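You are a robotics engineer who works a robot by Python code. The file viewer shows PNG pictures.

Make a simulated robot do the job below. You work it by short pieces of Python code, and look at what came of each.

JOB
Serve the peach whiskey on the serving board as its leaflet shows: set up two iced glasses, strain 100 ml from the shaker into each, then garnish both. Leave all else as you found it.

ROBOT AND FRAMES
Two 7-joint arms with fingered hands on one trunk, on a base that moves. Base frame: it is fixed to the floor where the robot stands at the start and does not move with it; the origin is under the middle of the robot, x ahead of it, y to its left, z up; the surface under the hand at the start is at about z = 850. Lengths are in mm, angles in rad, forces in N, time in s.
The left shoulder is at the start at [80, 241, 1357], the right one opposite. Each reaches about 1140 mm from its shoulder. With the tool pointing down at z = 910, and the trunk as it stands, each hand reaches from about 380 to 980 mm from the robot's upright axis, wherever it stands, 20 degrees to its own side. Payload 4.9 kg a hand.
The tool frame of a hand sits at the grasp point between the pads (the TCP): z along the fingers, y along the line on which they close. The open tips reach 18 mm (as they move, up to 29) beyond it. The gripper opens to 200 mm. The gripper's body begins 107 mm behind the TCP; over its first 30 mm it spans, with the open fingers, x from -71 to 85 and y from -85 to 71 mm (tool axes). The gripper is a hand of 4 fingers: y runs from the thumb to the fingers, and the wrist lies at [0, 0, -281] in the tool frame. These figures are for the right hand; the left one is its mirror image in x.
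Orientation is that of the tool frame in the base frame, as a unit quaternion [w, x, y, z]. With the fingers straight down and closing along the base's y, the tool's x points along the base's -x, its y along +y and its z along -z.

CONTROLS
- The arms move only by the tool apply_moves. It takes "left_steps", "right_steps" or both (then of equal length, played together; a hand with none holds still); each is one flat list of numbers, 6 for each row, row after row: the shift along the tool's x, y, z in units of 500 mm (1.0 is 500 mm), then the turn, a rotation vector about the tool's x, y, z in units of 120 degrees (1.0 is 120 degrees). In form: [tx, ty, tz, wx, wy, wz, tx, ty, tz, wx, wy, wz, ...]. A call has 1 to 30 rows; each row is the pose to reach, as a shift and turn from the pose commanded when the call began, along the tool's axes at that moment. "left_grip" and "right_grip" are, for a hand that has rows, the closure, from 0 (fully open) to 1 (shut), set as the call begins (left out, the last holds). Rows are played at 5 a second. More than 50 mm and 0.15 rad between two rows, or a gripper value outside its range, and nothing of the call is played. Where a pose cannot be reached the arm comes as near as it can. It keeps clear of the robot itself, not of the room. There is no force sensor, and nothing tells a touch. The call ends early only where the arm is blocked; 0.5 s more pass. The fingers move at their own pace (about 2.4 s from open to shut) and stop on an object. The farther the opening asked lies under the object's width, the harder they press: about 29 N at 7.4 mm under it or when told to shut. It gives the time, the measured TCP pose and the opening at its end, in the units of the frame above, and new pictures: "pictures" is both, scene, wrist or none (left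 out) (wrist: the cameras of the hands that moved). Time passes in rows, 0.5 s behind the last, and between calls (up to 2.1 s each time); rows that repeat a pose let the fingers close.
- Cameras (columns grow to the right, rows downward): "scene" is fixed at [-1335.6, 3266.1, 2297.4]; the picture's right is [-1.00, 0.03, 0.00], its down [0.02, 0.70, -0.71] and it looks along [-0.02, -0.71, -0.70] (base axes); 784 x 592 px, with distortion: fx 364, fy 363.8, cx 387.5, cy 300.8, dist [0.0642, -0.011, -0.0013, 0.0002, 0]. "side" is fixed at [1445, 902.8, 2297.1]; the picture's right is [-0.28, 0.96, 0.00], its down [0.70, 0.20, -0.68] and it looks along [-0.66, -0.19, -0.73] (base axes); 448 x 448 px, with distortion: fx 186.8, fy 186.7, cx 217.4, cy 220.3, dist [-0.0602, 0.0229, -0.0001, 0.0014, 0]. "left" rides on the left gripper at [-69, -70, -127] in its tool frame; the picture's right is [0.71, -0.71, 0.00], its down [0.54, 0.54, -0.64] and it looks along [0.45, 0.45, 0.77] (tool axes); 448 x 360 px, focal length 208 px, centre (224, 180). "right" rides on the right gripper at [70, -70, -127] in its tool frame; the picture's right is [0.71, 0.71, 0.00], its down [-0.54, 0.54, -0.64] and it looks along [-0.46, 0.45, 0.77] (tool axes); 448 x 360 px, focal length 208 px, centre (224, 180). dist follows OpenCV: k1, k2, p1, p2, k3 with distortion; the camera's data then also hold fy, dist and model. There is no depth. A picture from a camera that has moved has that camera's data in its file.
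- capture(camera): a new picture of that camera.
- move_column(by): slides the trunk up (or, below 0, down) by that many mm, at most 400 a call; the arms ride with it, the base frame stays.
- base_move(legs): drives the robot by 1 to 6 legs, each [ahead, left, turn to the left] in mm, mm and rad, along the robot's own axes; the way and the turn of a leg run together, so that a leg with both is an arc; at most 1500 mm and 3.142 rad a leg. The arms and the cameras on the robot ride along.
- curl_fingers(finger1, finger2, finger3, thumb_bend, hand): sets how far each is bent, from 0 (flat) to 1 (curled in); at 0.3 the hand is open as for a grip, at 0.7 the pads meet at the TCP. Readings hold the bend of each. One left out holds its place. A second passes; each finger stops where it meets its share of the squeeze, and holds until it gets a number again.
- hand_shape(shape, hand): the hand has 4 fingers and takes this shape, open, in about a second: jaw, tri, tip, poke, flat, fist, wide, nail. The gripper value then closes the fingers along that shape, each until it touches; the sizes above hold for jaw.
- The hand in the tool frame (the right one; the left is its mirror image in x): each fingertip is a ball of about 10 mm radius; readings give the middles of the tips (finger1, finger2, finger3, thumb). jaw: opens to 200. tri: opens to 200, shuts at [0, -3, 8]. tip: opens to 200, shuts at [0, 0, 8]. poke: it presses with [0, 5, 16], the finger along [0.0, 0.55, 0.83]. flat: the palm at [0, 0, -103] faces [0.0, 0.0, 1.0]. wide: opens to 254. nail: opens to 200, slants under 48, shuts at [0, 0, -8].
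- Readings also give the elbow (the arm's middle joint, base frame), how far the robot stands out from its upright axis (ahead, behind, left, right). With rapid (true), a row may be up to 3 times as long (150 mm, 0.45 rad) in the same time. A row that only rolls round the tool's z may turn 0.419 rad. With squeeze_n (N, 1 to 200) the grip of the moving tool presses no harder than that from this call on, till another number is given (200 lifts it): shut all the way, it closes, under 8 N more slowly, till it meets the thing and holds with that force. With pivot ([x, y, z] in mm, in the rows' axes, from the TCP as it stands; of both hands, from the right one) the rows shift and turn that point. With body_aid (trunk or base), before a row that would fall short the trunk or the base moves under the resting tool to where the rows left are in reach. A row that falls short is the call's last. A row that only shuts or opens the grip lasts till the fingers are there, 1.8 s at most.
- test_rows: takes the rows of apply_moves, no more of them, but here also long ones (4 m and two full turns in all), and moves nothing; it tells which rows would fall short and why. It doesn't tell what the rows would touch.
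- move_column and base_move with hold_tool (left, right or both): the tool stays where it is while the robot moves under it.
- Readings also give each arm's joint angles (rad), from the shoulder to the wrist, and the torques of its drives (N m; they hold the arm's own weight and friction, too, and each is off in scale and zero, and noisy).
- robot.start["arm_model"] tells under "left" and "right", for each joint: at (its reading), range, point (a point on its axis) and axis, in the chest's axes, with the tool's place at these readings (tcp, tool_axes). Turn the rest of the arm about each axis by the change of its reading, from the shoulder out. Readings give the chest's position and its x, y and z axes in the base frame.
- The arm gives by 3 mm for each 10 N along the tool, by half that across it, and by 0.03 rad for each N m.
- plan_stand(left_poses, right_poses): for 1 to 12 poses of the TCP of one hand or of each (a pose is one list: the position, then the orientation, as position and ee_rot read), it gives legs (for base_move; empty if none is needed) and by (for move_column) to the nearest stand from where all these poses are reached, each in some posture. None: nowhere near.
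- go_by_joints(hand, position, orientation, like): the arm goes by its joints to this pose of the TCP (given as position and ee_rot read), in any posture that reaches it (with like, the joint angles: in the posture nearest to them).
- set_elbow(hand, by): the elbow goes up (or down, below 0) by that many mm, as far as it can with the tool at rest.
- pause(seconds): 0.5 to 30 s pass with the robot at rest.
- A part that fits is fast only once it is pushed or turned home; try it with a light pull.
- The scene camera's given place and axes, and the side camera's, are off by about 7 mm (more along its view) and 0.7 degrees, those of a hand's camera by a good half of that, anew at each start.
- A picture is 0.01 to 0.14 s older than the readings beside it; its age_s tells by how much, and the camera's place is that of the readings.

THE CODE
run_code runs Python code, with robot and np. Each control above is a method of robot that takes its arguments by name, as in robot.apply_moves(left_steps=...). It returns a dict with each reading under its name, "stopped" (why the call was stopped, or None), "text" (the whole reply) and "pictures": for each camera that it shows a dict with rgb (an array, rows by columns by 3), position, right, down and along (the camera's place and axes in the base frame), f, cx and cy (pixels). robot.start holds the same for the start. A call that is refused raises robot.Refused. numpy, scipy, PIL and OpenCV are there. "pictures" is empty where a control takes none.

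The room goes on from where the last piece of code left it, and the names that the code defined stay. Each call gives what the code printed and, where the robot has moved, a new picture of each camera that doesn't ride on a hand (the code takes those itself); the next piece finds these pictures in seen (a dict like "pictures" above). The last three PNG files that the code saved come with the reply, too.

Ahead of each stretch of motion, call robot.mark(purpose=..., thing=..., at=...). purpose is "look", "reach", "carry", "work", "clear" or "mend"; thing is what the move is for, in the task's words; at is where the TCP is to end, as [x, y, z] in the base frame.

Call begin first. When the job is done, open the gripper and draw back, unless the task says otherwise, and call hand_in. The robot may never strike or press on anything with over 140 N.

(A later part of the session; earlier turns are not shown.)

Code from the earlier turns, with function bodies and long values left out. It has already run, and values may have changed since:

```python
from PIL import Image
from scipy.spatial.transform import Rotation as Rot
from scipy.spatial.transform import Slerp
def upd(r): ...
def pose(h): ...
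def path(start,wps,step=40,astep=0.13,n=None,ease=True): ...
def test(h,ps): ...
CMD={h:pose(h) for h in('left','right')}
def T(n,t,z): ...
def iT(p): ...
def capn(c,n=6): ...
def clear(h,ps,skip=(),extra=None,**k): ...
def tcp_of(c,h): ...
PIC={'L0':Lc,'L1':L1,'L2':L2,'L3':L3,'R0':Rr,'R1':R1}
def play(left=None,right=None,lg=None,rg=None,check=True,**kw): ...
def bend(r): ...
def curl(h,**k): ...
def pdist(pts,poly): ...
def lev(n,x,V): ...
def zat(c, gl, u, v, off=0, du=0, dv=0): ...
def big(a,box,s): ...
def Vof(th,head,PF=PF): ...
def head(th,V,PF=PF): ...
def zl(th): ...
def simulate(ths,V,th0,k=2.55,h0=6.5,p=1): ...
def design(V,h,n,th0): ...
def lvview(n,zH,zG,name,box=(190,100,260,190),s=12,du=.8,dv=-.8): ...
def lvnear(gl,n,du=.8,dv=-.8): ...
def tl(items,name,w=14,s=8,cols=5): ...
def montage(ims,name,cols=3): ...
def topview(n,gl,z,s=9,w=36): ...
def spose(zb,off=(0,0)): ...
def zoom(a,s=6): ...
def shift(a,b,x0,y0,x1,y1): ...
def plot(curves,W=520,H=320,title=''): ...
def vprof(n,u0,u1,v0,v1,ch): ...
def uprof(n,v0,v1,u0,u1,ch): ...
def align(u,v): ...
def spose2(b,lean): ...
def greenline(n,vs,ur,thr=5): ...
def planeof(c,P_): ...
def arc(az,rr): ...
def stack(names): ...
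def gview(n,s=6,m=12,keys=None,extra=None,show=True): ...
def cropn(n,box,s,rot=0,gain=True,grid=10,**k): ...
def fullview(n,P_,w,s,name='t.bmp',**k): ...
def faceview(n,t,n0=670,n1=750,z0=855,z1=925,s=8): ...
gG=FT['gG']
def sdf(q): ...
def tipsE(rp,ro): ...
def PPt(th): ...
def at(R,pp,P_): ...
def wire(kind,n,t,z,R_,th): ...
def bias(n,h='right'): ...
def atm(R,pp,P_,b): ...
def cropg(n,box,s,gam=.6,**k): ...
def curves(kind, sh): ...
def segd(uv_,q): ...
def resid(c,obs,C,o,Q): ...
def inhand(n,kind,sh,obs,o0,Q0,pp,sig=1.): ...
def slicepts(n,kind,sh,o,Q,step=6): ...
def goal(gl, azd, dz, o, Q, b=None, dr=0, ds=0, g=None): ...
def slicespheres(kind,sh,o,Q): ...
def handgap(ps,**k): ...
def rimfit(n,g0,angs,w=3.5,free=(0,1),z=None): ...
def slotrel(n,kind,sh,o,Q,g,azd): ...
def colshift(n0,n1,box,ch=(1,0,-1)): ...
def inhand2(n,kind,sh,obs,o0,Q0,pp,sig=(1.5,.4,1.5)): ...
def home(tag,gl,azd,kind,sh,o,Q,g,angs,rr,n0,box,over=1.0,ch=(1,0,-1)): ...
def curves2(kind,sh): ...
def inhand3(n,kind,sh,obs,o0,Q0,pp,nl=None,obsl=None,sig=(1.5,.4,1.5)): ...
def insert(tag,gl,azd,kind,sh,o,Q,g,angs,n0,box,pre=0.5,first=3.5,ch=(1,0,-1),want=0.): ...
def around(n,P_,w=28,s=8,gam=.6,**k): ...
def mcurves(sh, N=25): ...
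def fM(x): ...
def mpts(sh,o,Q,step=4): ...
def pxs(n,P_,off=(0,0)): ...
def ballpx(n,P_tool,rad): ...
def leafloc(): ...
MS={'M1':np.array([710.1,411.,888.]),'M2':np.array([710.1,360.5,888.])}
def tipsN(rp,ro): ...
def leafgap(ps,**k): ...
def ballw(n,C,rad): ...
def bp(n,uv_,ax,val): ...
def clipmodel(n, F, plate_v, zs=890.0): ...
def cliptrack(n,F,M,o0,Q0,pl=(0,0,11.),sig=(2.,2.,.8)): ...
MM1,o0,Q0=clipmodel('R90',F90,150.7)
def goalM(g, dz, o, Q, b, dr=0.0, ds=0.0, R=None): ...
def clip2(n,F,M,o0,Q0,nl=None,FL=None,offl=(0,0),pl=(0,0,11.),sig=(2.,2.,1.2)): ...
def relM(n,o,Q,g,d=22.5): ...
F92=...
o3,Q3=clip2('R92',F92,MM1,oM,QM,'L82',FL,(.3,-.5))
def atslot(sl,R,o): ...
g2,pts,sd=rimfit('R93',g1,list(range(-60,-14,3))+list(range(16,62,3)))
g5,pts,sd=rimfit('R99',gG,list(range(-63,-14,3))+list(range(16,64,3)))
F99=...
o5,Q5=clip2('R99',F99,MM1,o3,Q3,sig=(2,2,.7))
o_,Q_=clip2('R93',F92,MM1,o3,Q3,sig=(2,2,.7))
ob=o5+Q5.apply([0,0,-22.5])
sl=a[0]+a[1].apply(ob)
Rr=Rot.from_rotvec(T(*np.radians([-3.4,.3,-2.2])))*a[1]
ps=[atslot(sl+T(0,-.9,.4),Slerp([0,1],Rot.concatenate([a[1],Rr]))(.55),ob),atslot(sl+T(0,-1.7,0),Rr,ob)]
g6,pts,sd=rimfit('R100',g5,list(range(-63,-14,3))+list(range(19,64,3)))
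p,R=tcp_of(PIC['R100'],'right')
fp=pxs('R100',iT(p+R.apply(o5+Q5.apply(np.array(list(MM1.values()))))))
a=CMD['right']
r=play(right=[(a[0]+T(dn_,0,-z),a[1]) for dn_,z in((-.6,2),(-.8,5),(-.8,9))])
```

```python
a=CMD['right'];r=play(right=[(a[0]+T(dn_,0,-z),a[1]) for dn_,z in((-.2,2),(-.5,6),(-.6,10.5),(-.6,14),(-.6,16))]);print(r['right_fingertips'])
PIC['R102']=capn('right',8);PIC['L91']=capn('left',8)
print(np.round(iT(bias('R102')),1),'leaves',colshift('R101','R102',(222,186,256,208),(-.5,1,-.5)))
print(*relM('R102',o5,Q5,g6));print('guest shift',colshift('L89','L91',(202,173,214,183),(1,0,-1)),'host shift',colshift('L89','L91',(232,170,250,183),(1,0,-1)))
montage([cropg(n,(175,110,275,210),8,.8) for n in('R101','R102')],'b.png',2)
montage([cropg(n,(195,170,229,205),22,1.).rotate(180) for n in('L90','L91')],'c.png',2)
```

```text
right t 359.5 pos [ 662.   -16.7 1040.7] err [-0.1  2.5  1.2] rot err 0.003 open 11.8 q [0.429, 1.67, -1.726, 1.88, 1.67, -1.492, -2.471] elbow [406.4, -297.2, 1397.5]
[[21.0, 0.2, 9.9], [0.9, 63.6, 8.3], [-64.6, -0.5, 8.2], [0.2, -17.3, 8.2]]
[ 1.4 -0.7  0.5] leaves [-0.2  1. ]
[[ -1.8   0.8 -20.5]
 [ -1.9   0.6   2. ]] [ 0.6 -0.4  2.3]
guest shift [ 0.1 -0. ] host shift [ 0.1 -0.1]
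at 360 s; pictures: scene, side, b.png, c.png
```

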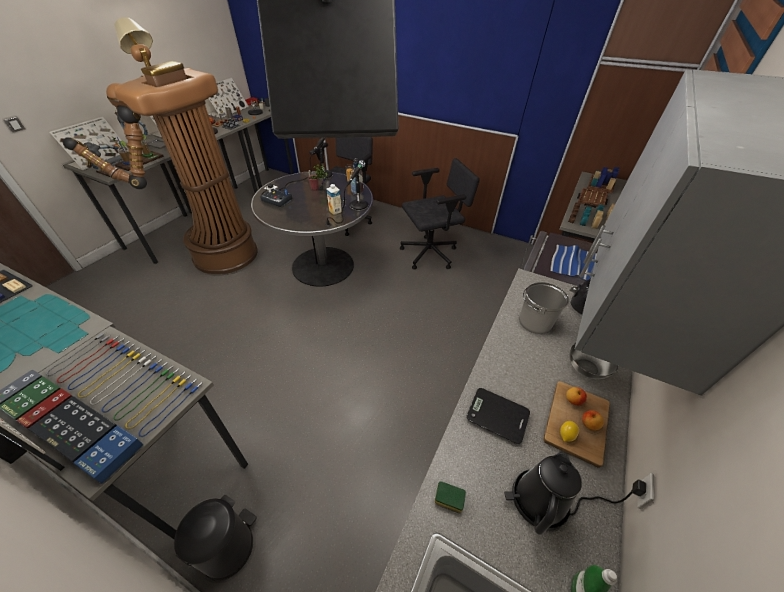

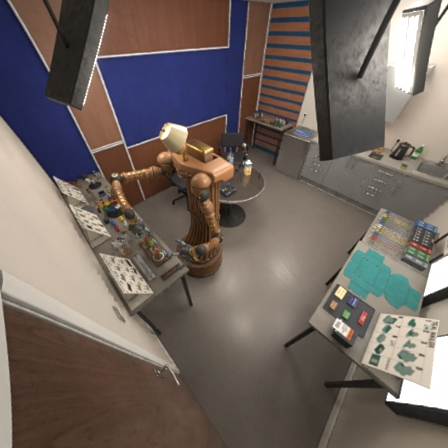

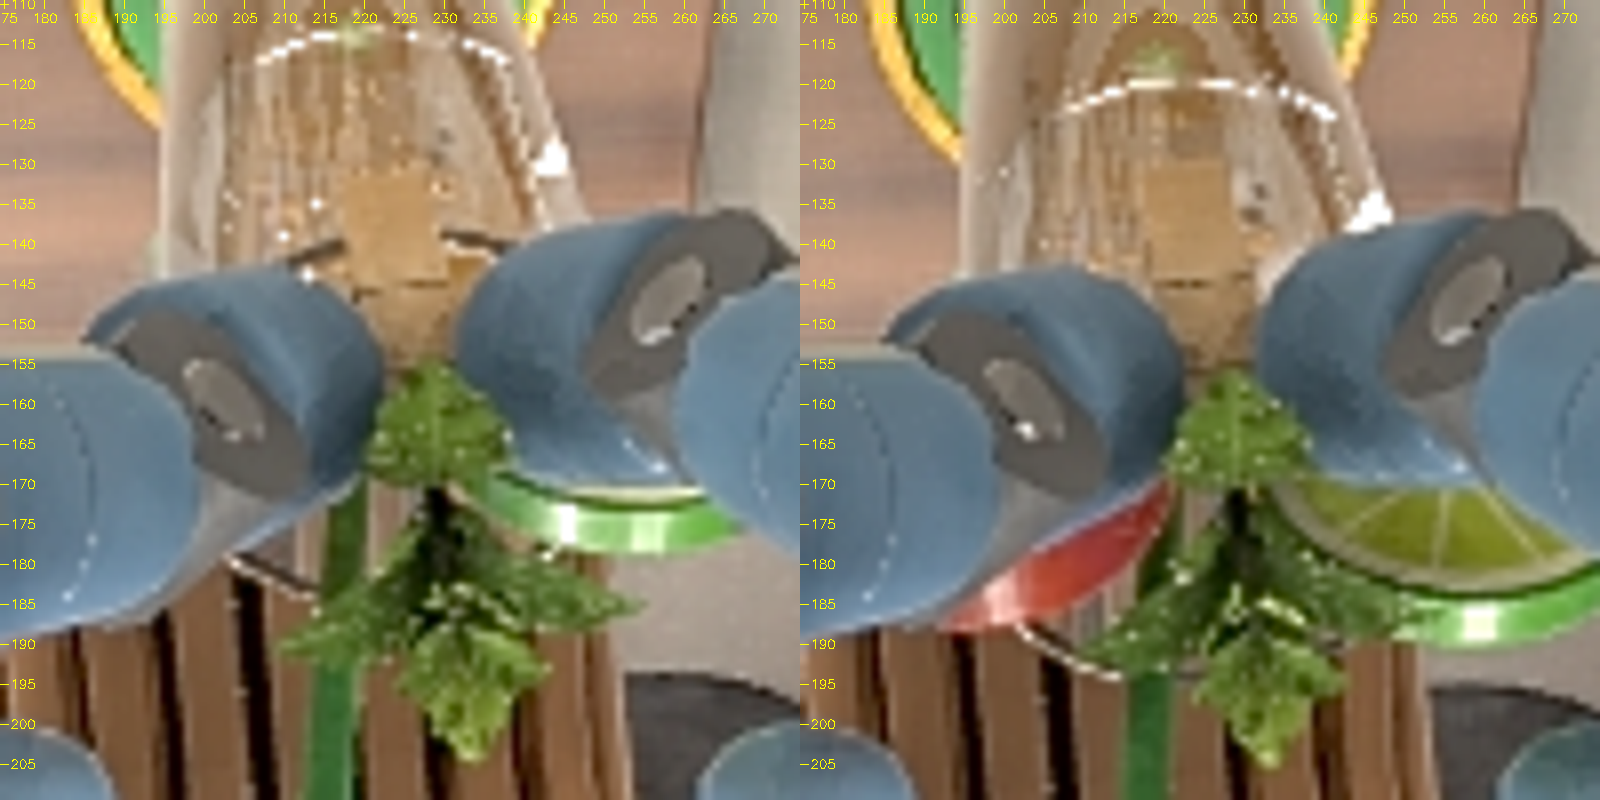

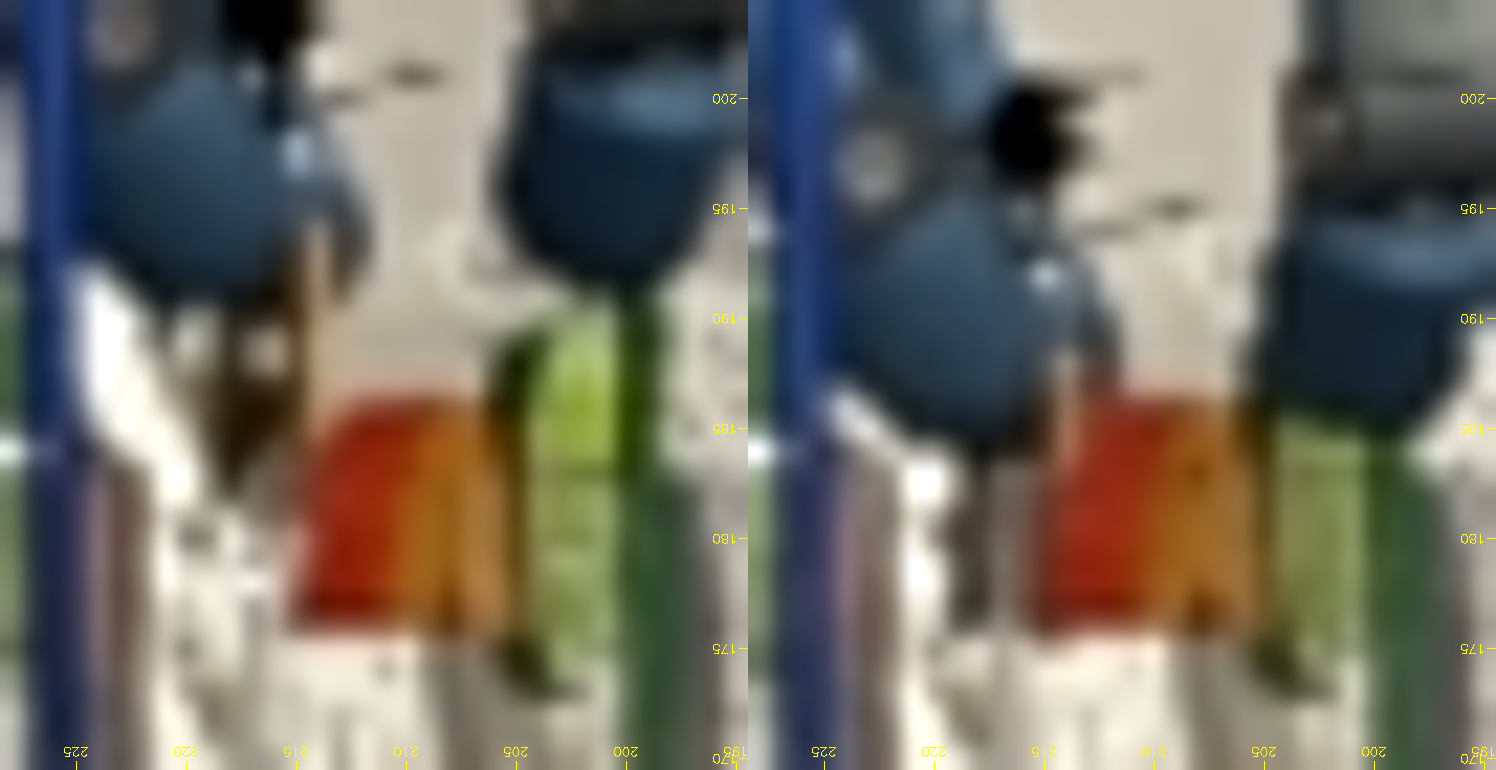

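```python
robot.mark(purpose='clear',thing='mint sprig on the guest glass',at=np.round(CMD['right'][0]+T(5,0,70)).tolist())
r=curl('right',finger1=bend(36),thumb_bend=bend(36))
for i in range(3):
    ft=np.array(r['right_fingertips'])
    if ft[0,0]>29 and ft[3,1]<-30: break
    r=upd(robot.pause(seconds=.6));print(r['time'],r['right_fingertips'][0],r['right_fingertips'][3],r['right_bend'])
PIC['R103']=capn('right',8);PIC['L92']=capn('left',8)
montage([cropg(n,(175,110,275,210),8,.8) for n in('R96','R103')],'b.png',2)
montage([cropg(n,(195,170,229,205),22,1.).rotate(180) for n in('L91','L92')],'c.png',2)
print('guest shift',colshift('L89','L92',(202,173,214,183),(1,0,-1)),'host shift',colshift('L89','L92',(232,170,250,183),(1,0,-1)))
```

```text
360.8 None [0.63, 0.48, 0.48, 0.62] [[26.9, -0.4, 10.1], [0.9, 63.6, 8.3], [-64.6, -0.5, 8.2], [0.2, -26.6, 6.2]]
361.4 [29.1, 0.5, 8.5] [0.5, -37.4, 7.8] [0.62, 0.48, 0.48, 0.59]
guest shift [ 0.3 -0.1] host shift [ 0.1 -0.1]
at 361 s; pictures: scene, side, b.png, c.png
```

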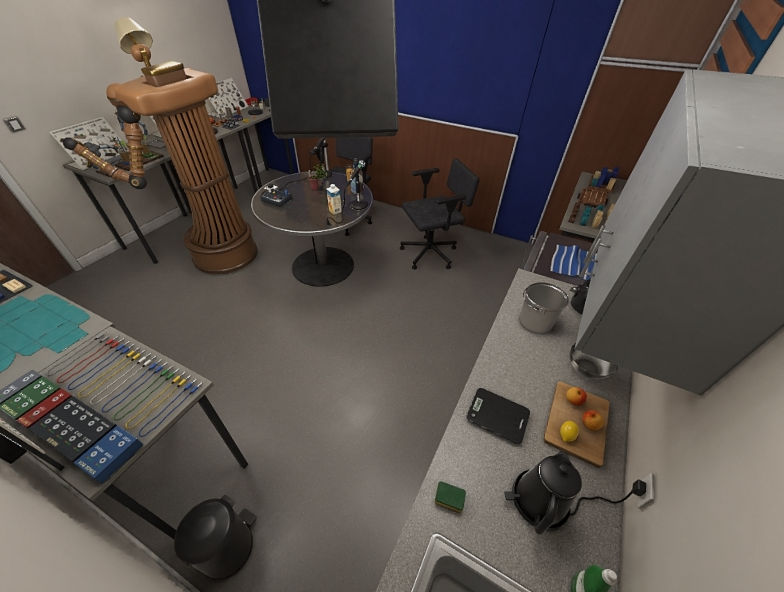

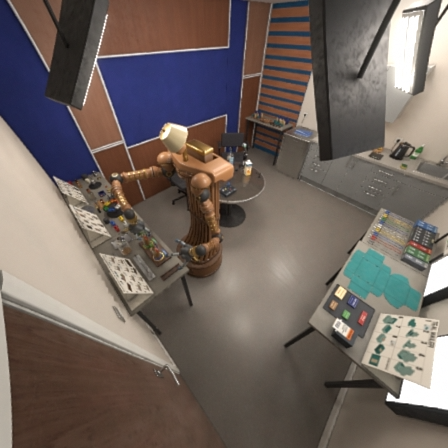

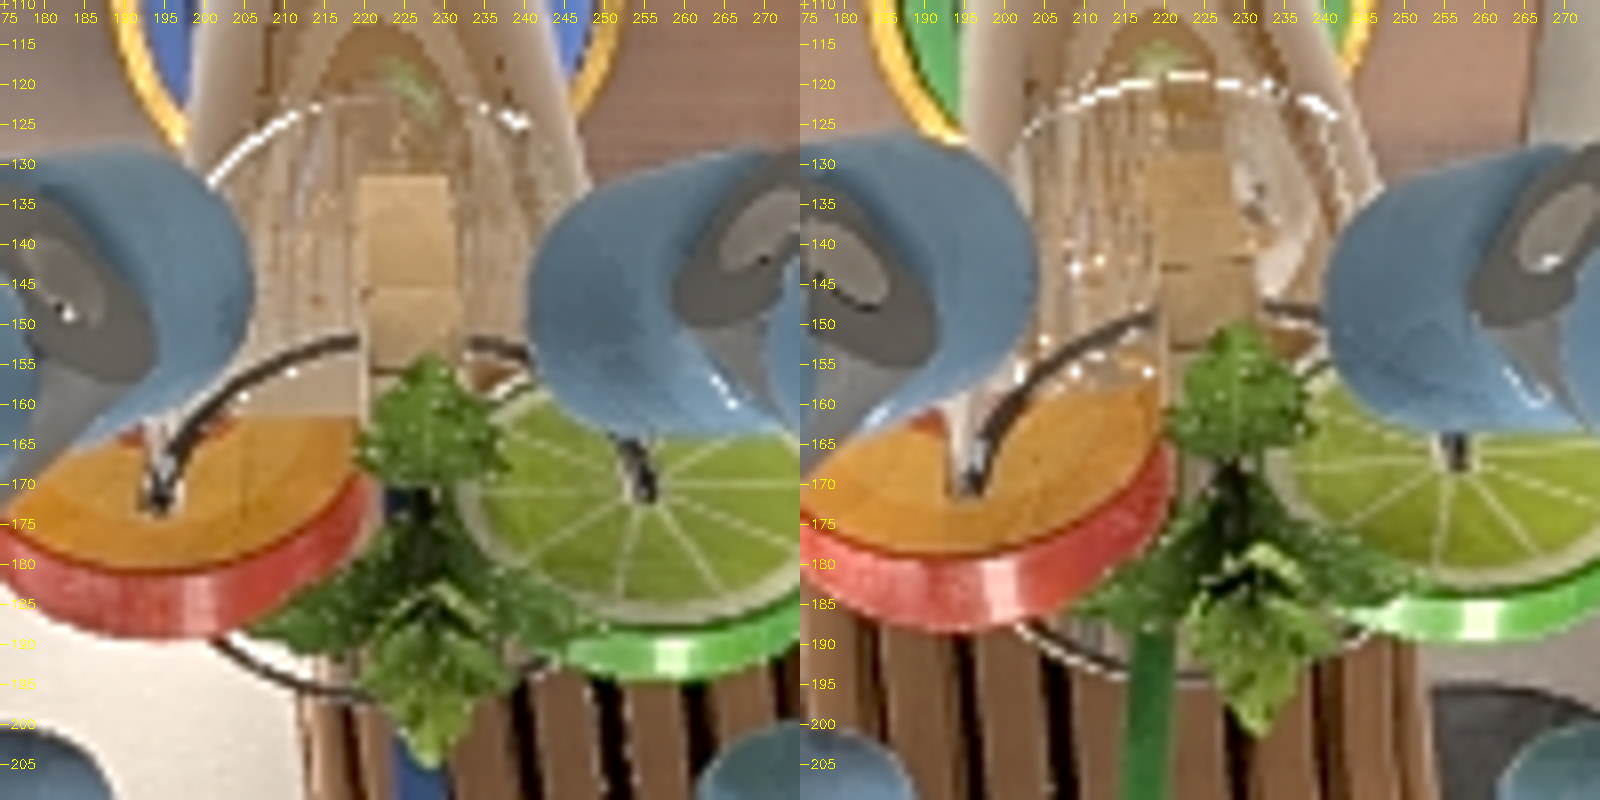

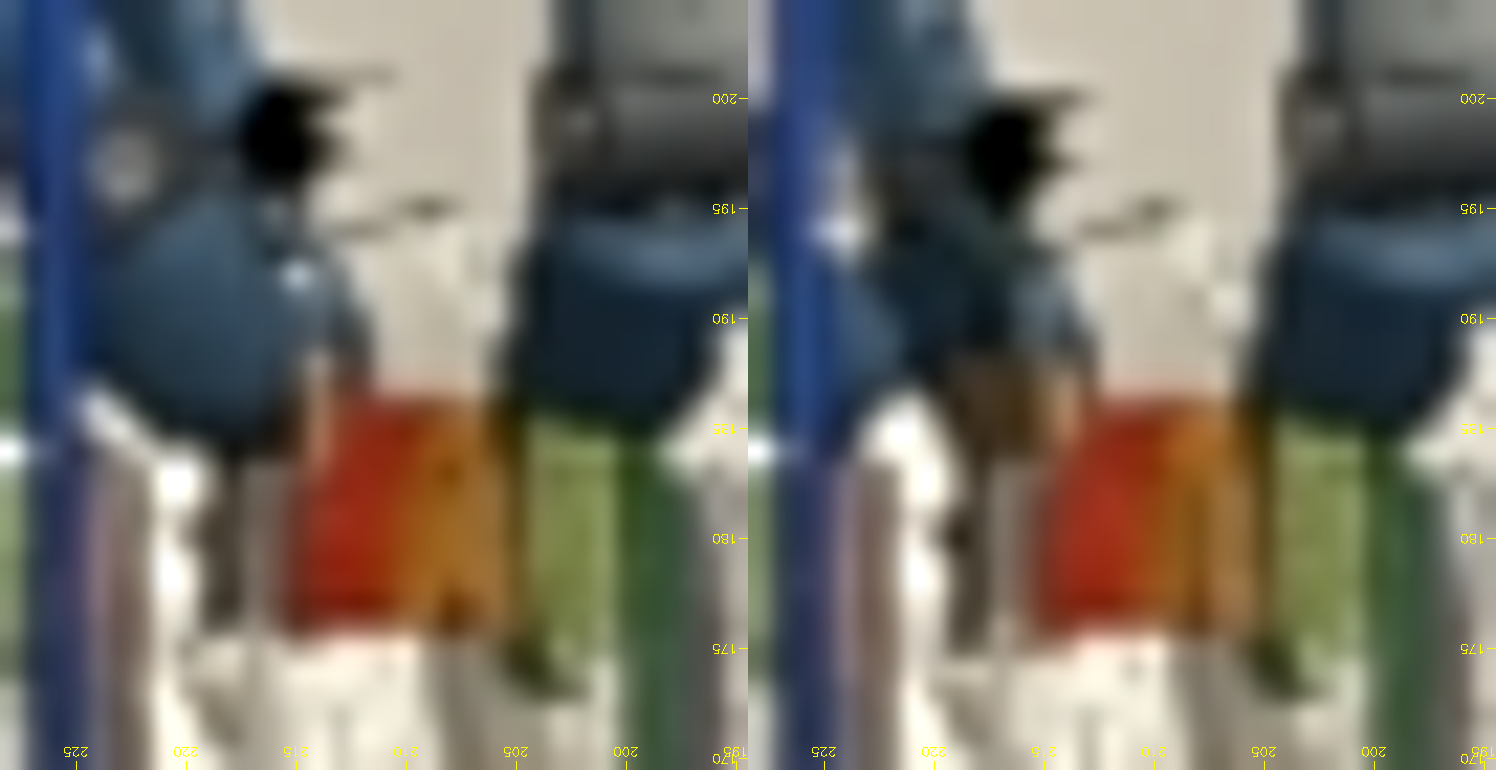

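```python
MS['MG']=np.array([gG[0]+28,gG[1]+.5,1017.3])
a=CMD['right'];ps=[(a[0]+T(*d),a[1]) for d in((2,0,4),(4.5,0,16),(7,0,40),(9,0,72),(10,0,106),(10,0,130))]
tp=tipsN(32,64.5);print(clear('right',ps,tips=tp),leafgap(ps,tips=tp),'left',clear('left',[pose('left')]))
assert leafgap(ps,tips=tp)['MG'][0]>4
r=play(right=ps)
PIC['R104']=capn('right',8);PIC['L93']=capn('left',8)
Image.fromarray(PIC['R104']['rgb']).resize((1344,1080),Image.BICUBIC).save('a.png')
cropg('L93',(170,85,300,230),8,.8).rotate(180).save('c.png')
```

```text
{'glassG': (12, 0), 'strawG': (17, 0), 'PG': (12, 0), 'LG': (15, 0)} {'MH': (105.1, 0), 'MG': (6.6, 1)} left {}
right t 363.1 pos [ 671.6  -23.5 1169.4] err [ 0.9  0.7 -0.1] rot err 0.005 open 37.7 q [0.445, 1.805, -1.555, 1.829, 1.847, -1.627, -2.522] elbow [392.6, -296.0, 1458.8]
at 363 s; pictures: scene, side, a.png, c.png
```

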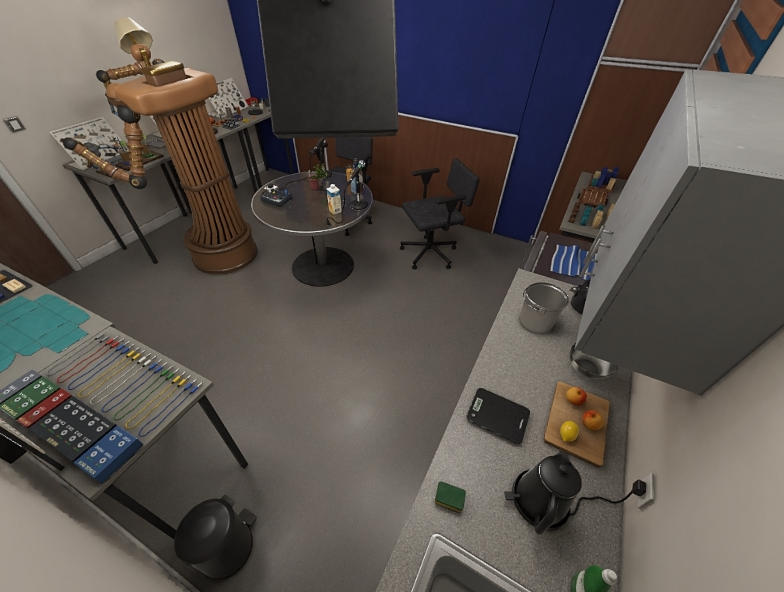

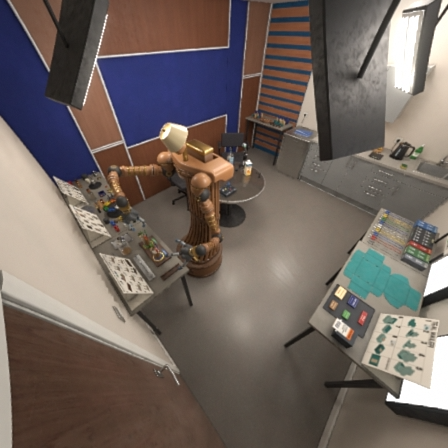

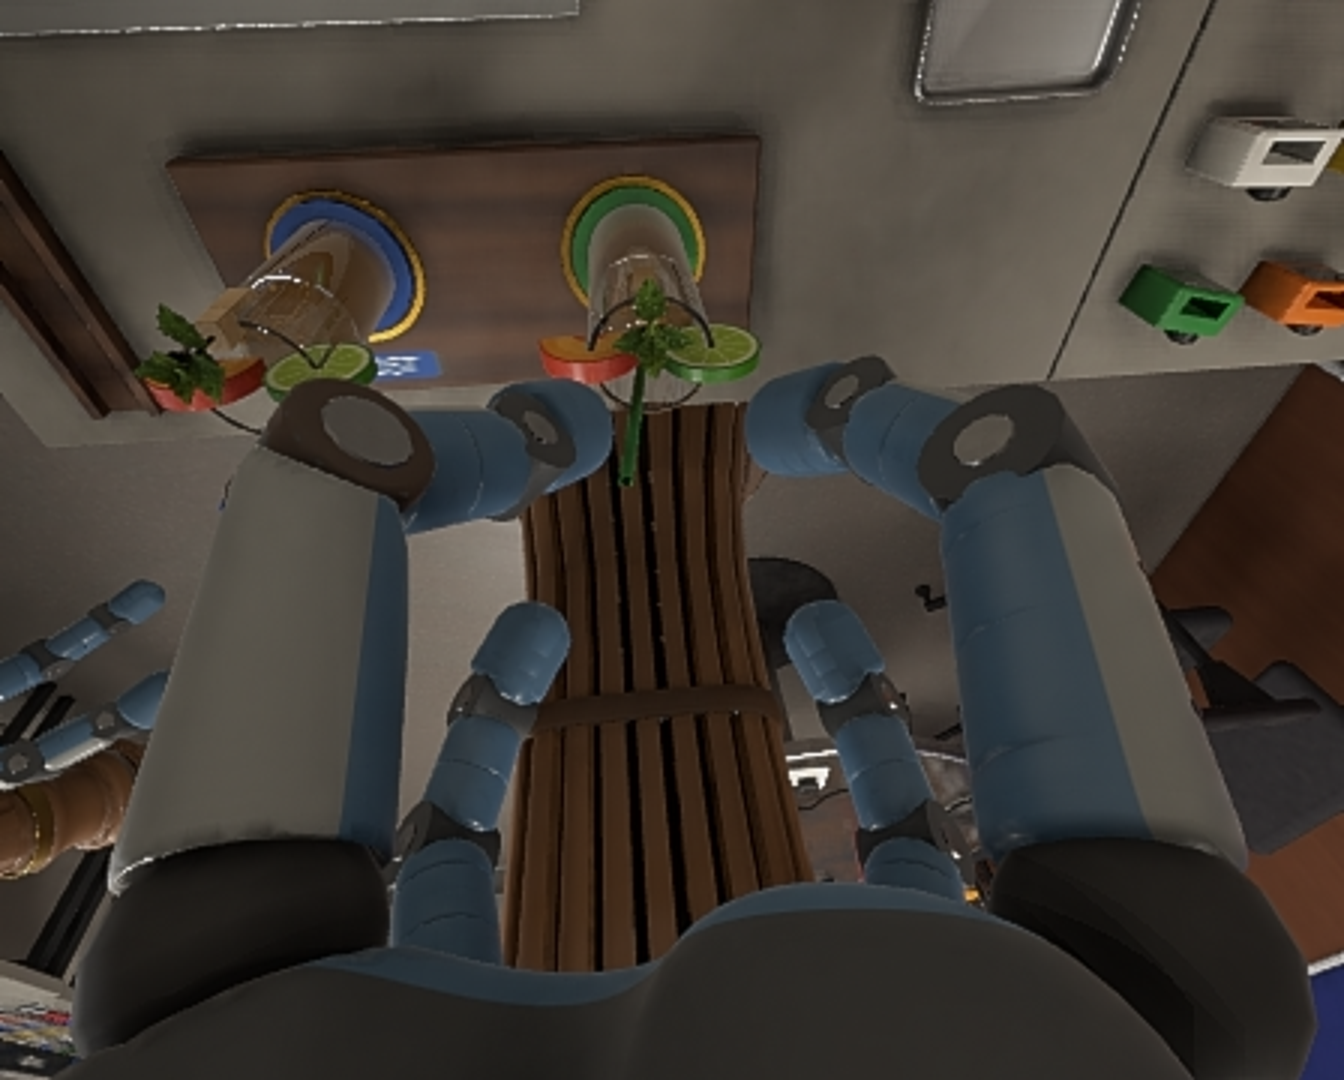

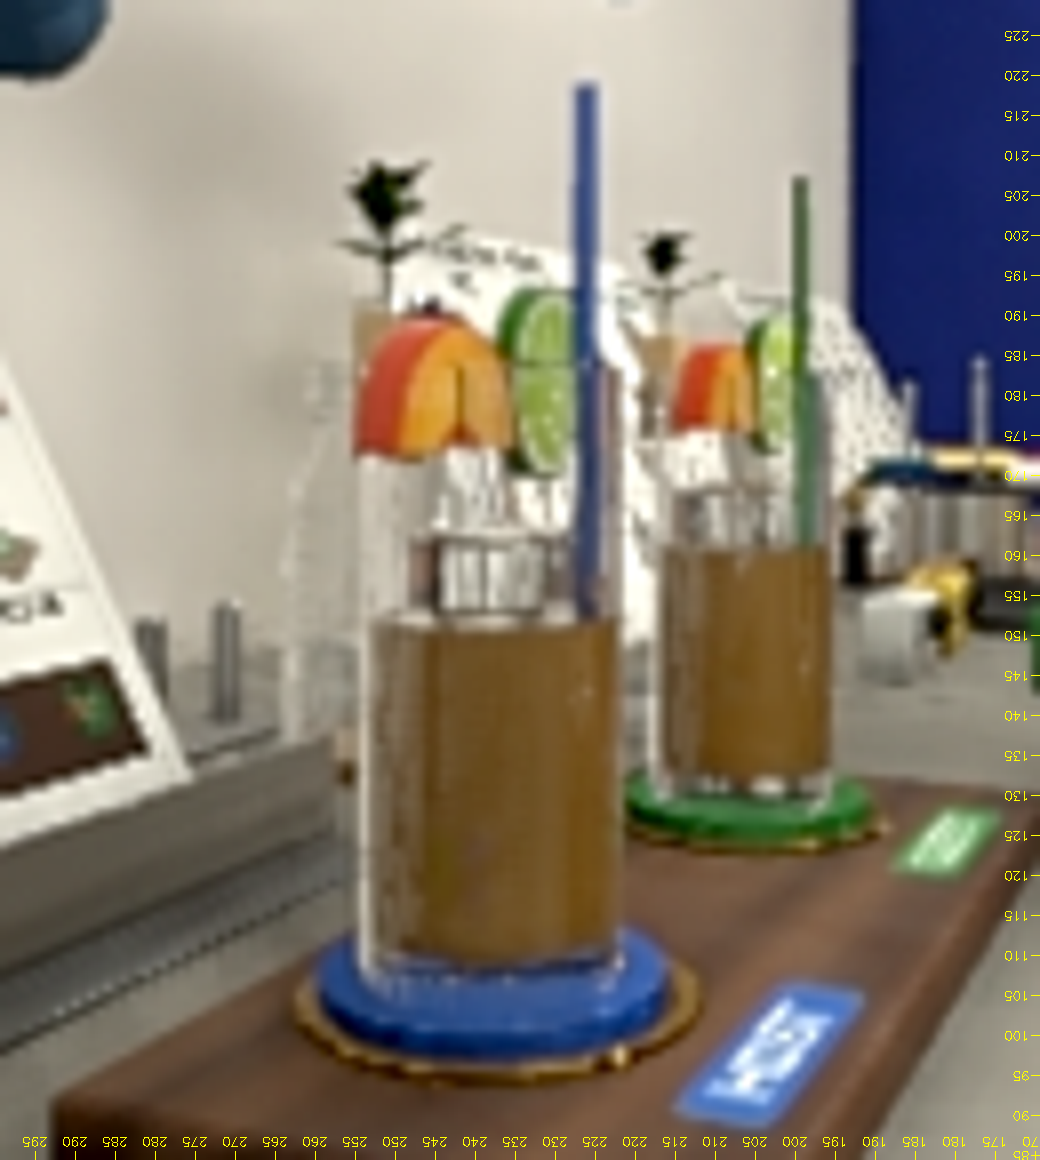

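```python
a=CMD['right'];end=(T(470,190,1185),a[1])
ps=path(a,[(T(550,270,1184),a[1]),end],step=24)
print(len(ps),test('right',ps)[:60],clear('right',ps,rad=110),leafgap(ps,rad=110),handgap(ps,rad=110))
robot.mark(purpose='clear',thing='the served drinks',at=np.round(end[0]).tolist())
r=play(right=ps,rg=0.);print(r['right_opening'],r['left_opening'])
PIC['R105']=capn('right',8);PIC['L94']=capn('left',8)
Image.fromarray(PIC['R105']['rgb']).resize((1120,900),Image.BICUBIC).save('a.png')
montage([cropg('L94',(170,85,300,230),6,.8).rotate(180),cropg('R87',(165,5,375,65),4,.8)],'c.png',2)
print('guest shift',colshift('L93','L94',(202,173,214,183),(1,0,-1)),'host shift',colshift('L93','L94',(232,170,250,183),(1,0,-1)))
```

```text
9 every row is in reach
right fingertips at the last pose, as  {} {'MH': (138.4, 0), 'MG': (76.9, 5)} 243.55387362093512
right t 365.3 pos [ 502.5  -70.1 1184.7] err [ 0.5  0.4 -0.3] rot err 0.002 open 199.1 q [0.805, 1.836, -1.426, 2.272, 1.923, -1.606, -2.428] elbow [256.6, -372.8, 1480.7]
199.1 199.0
guest shift [0. 0.] host shift [ 0.1 -0. ]
at 365 s; pictures: scene, side, a.png, c.png
```

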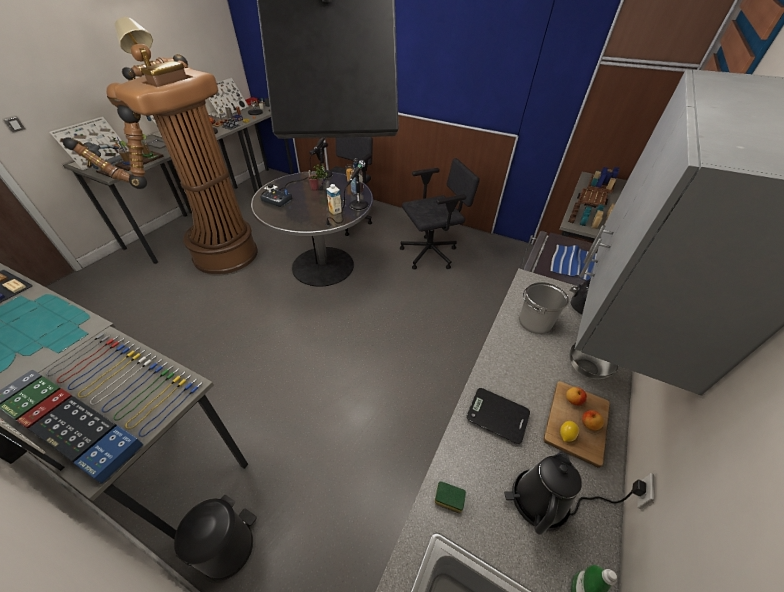

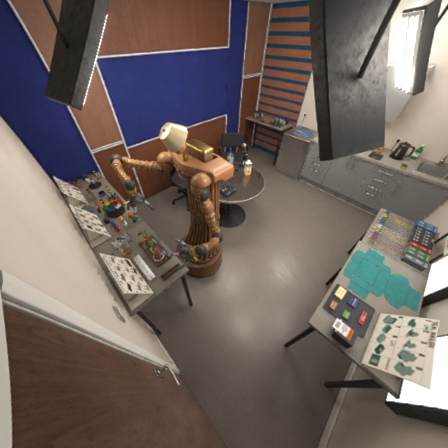

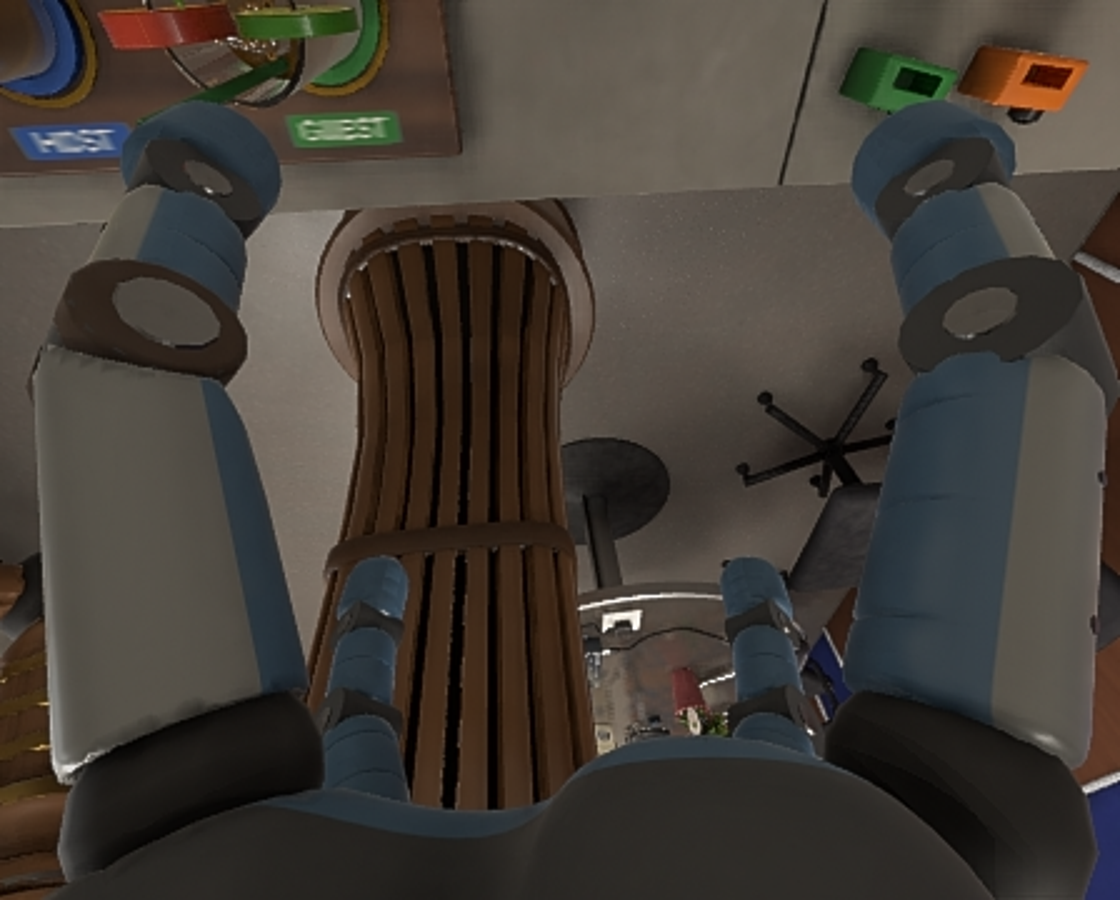

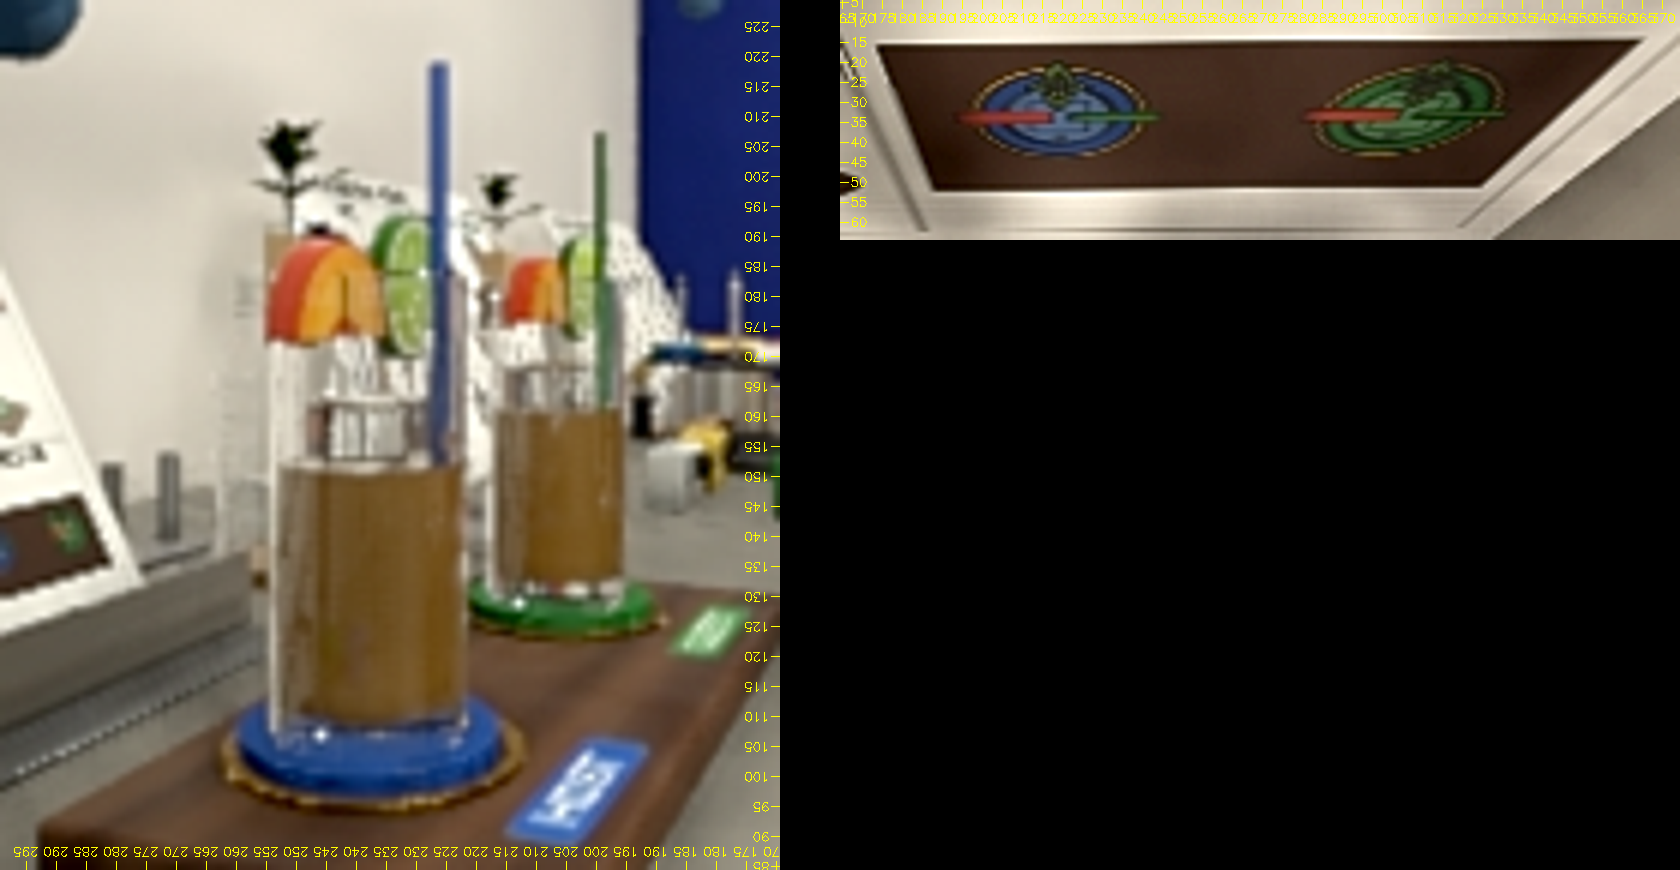

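Request:
hand_in()

```text
Handed in.
```

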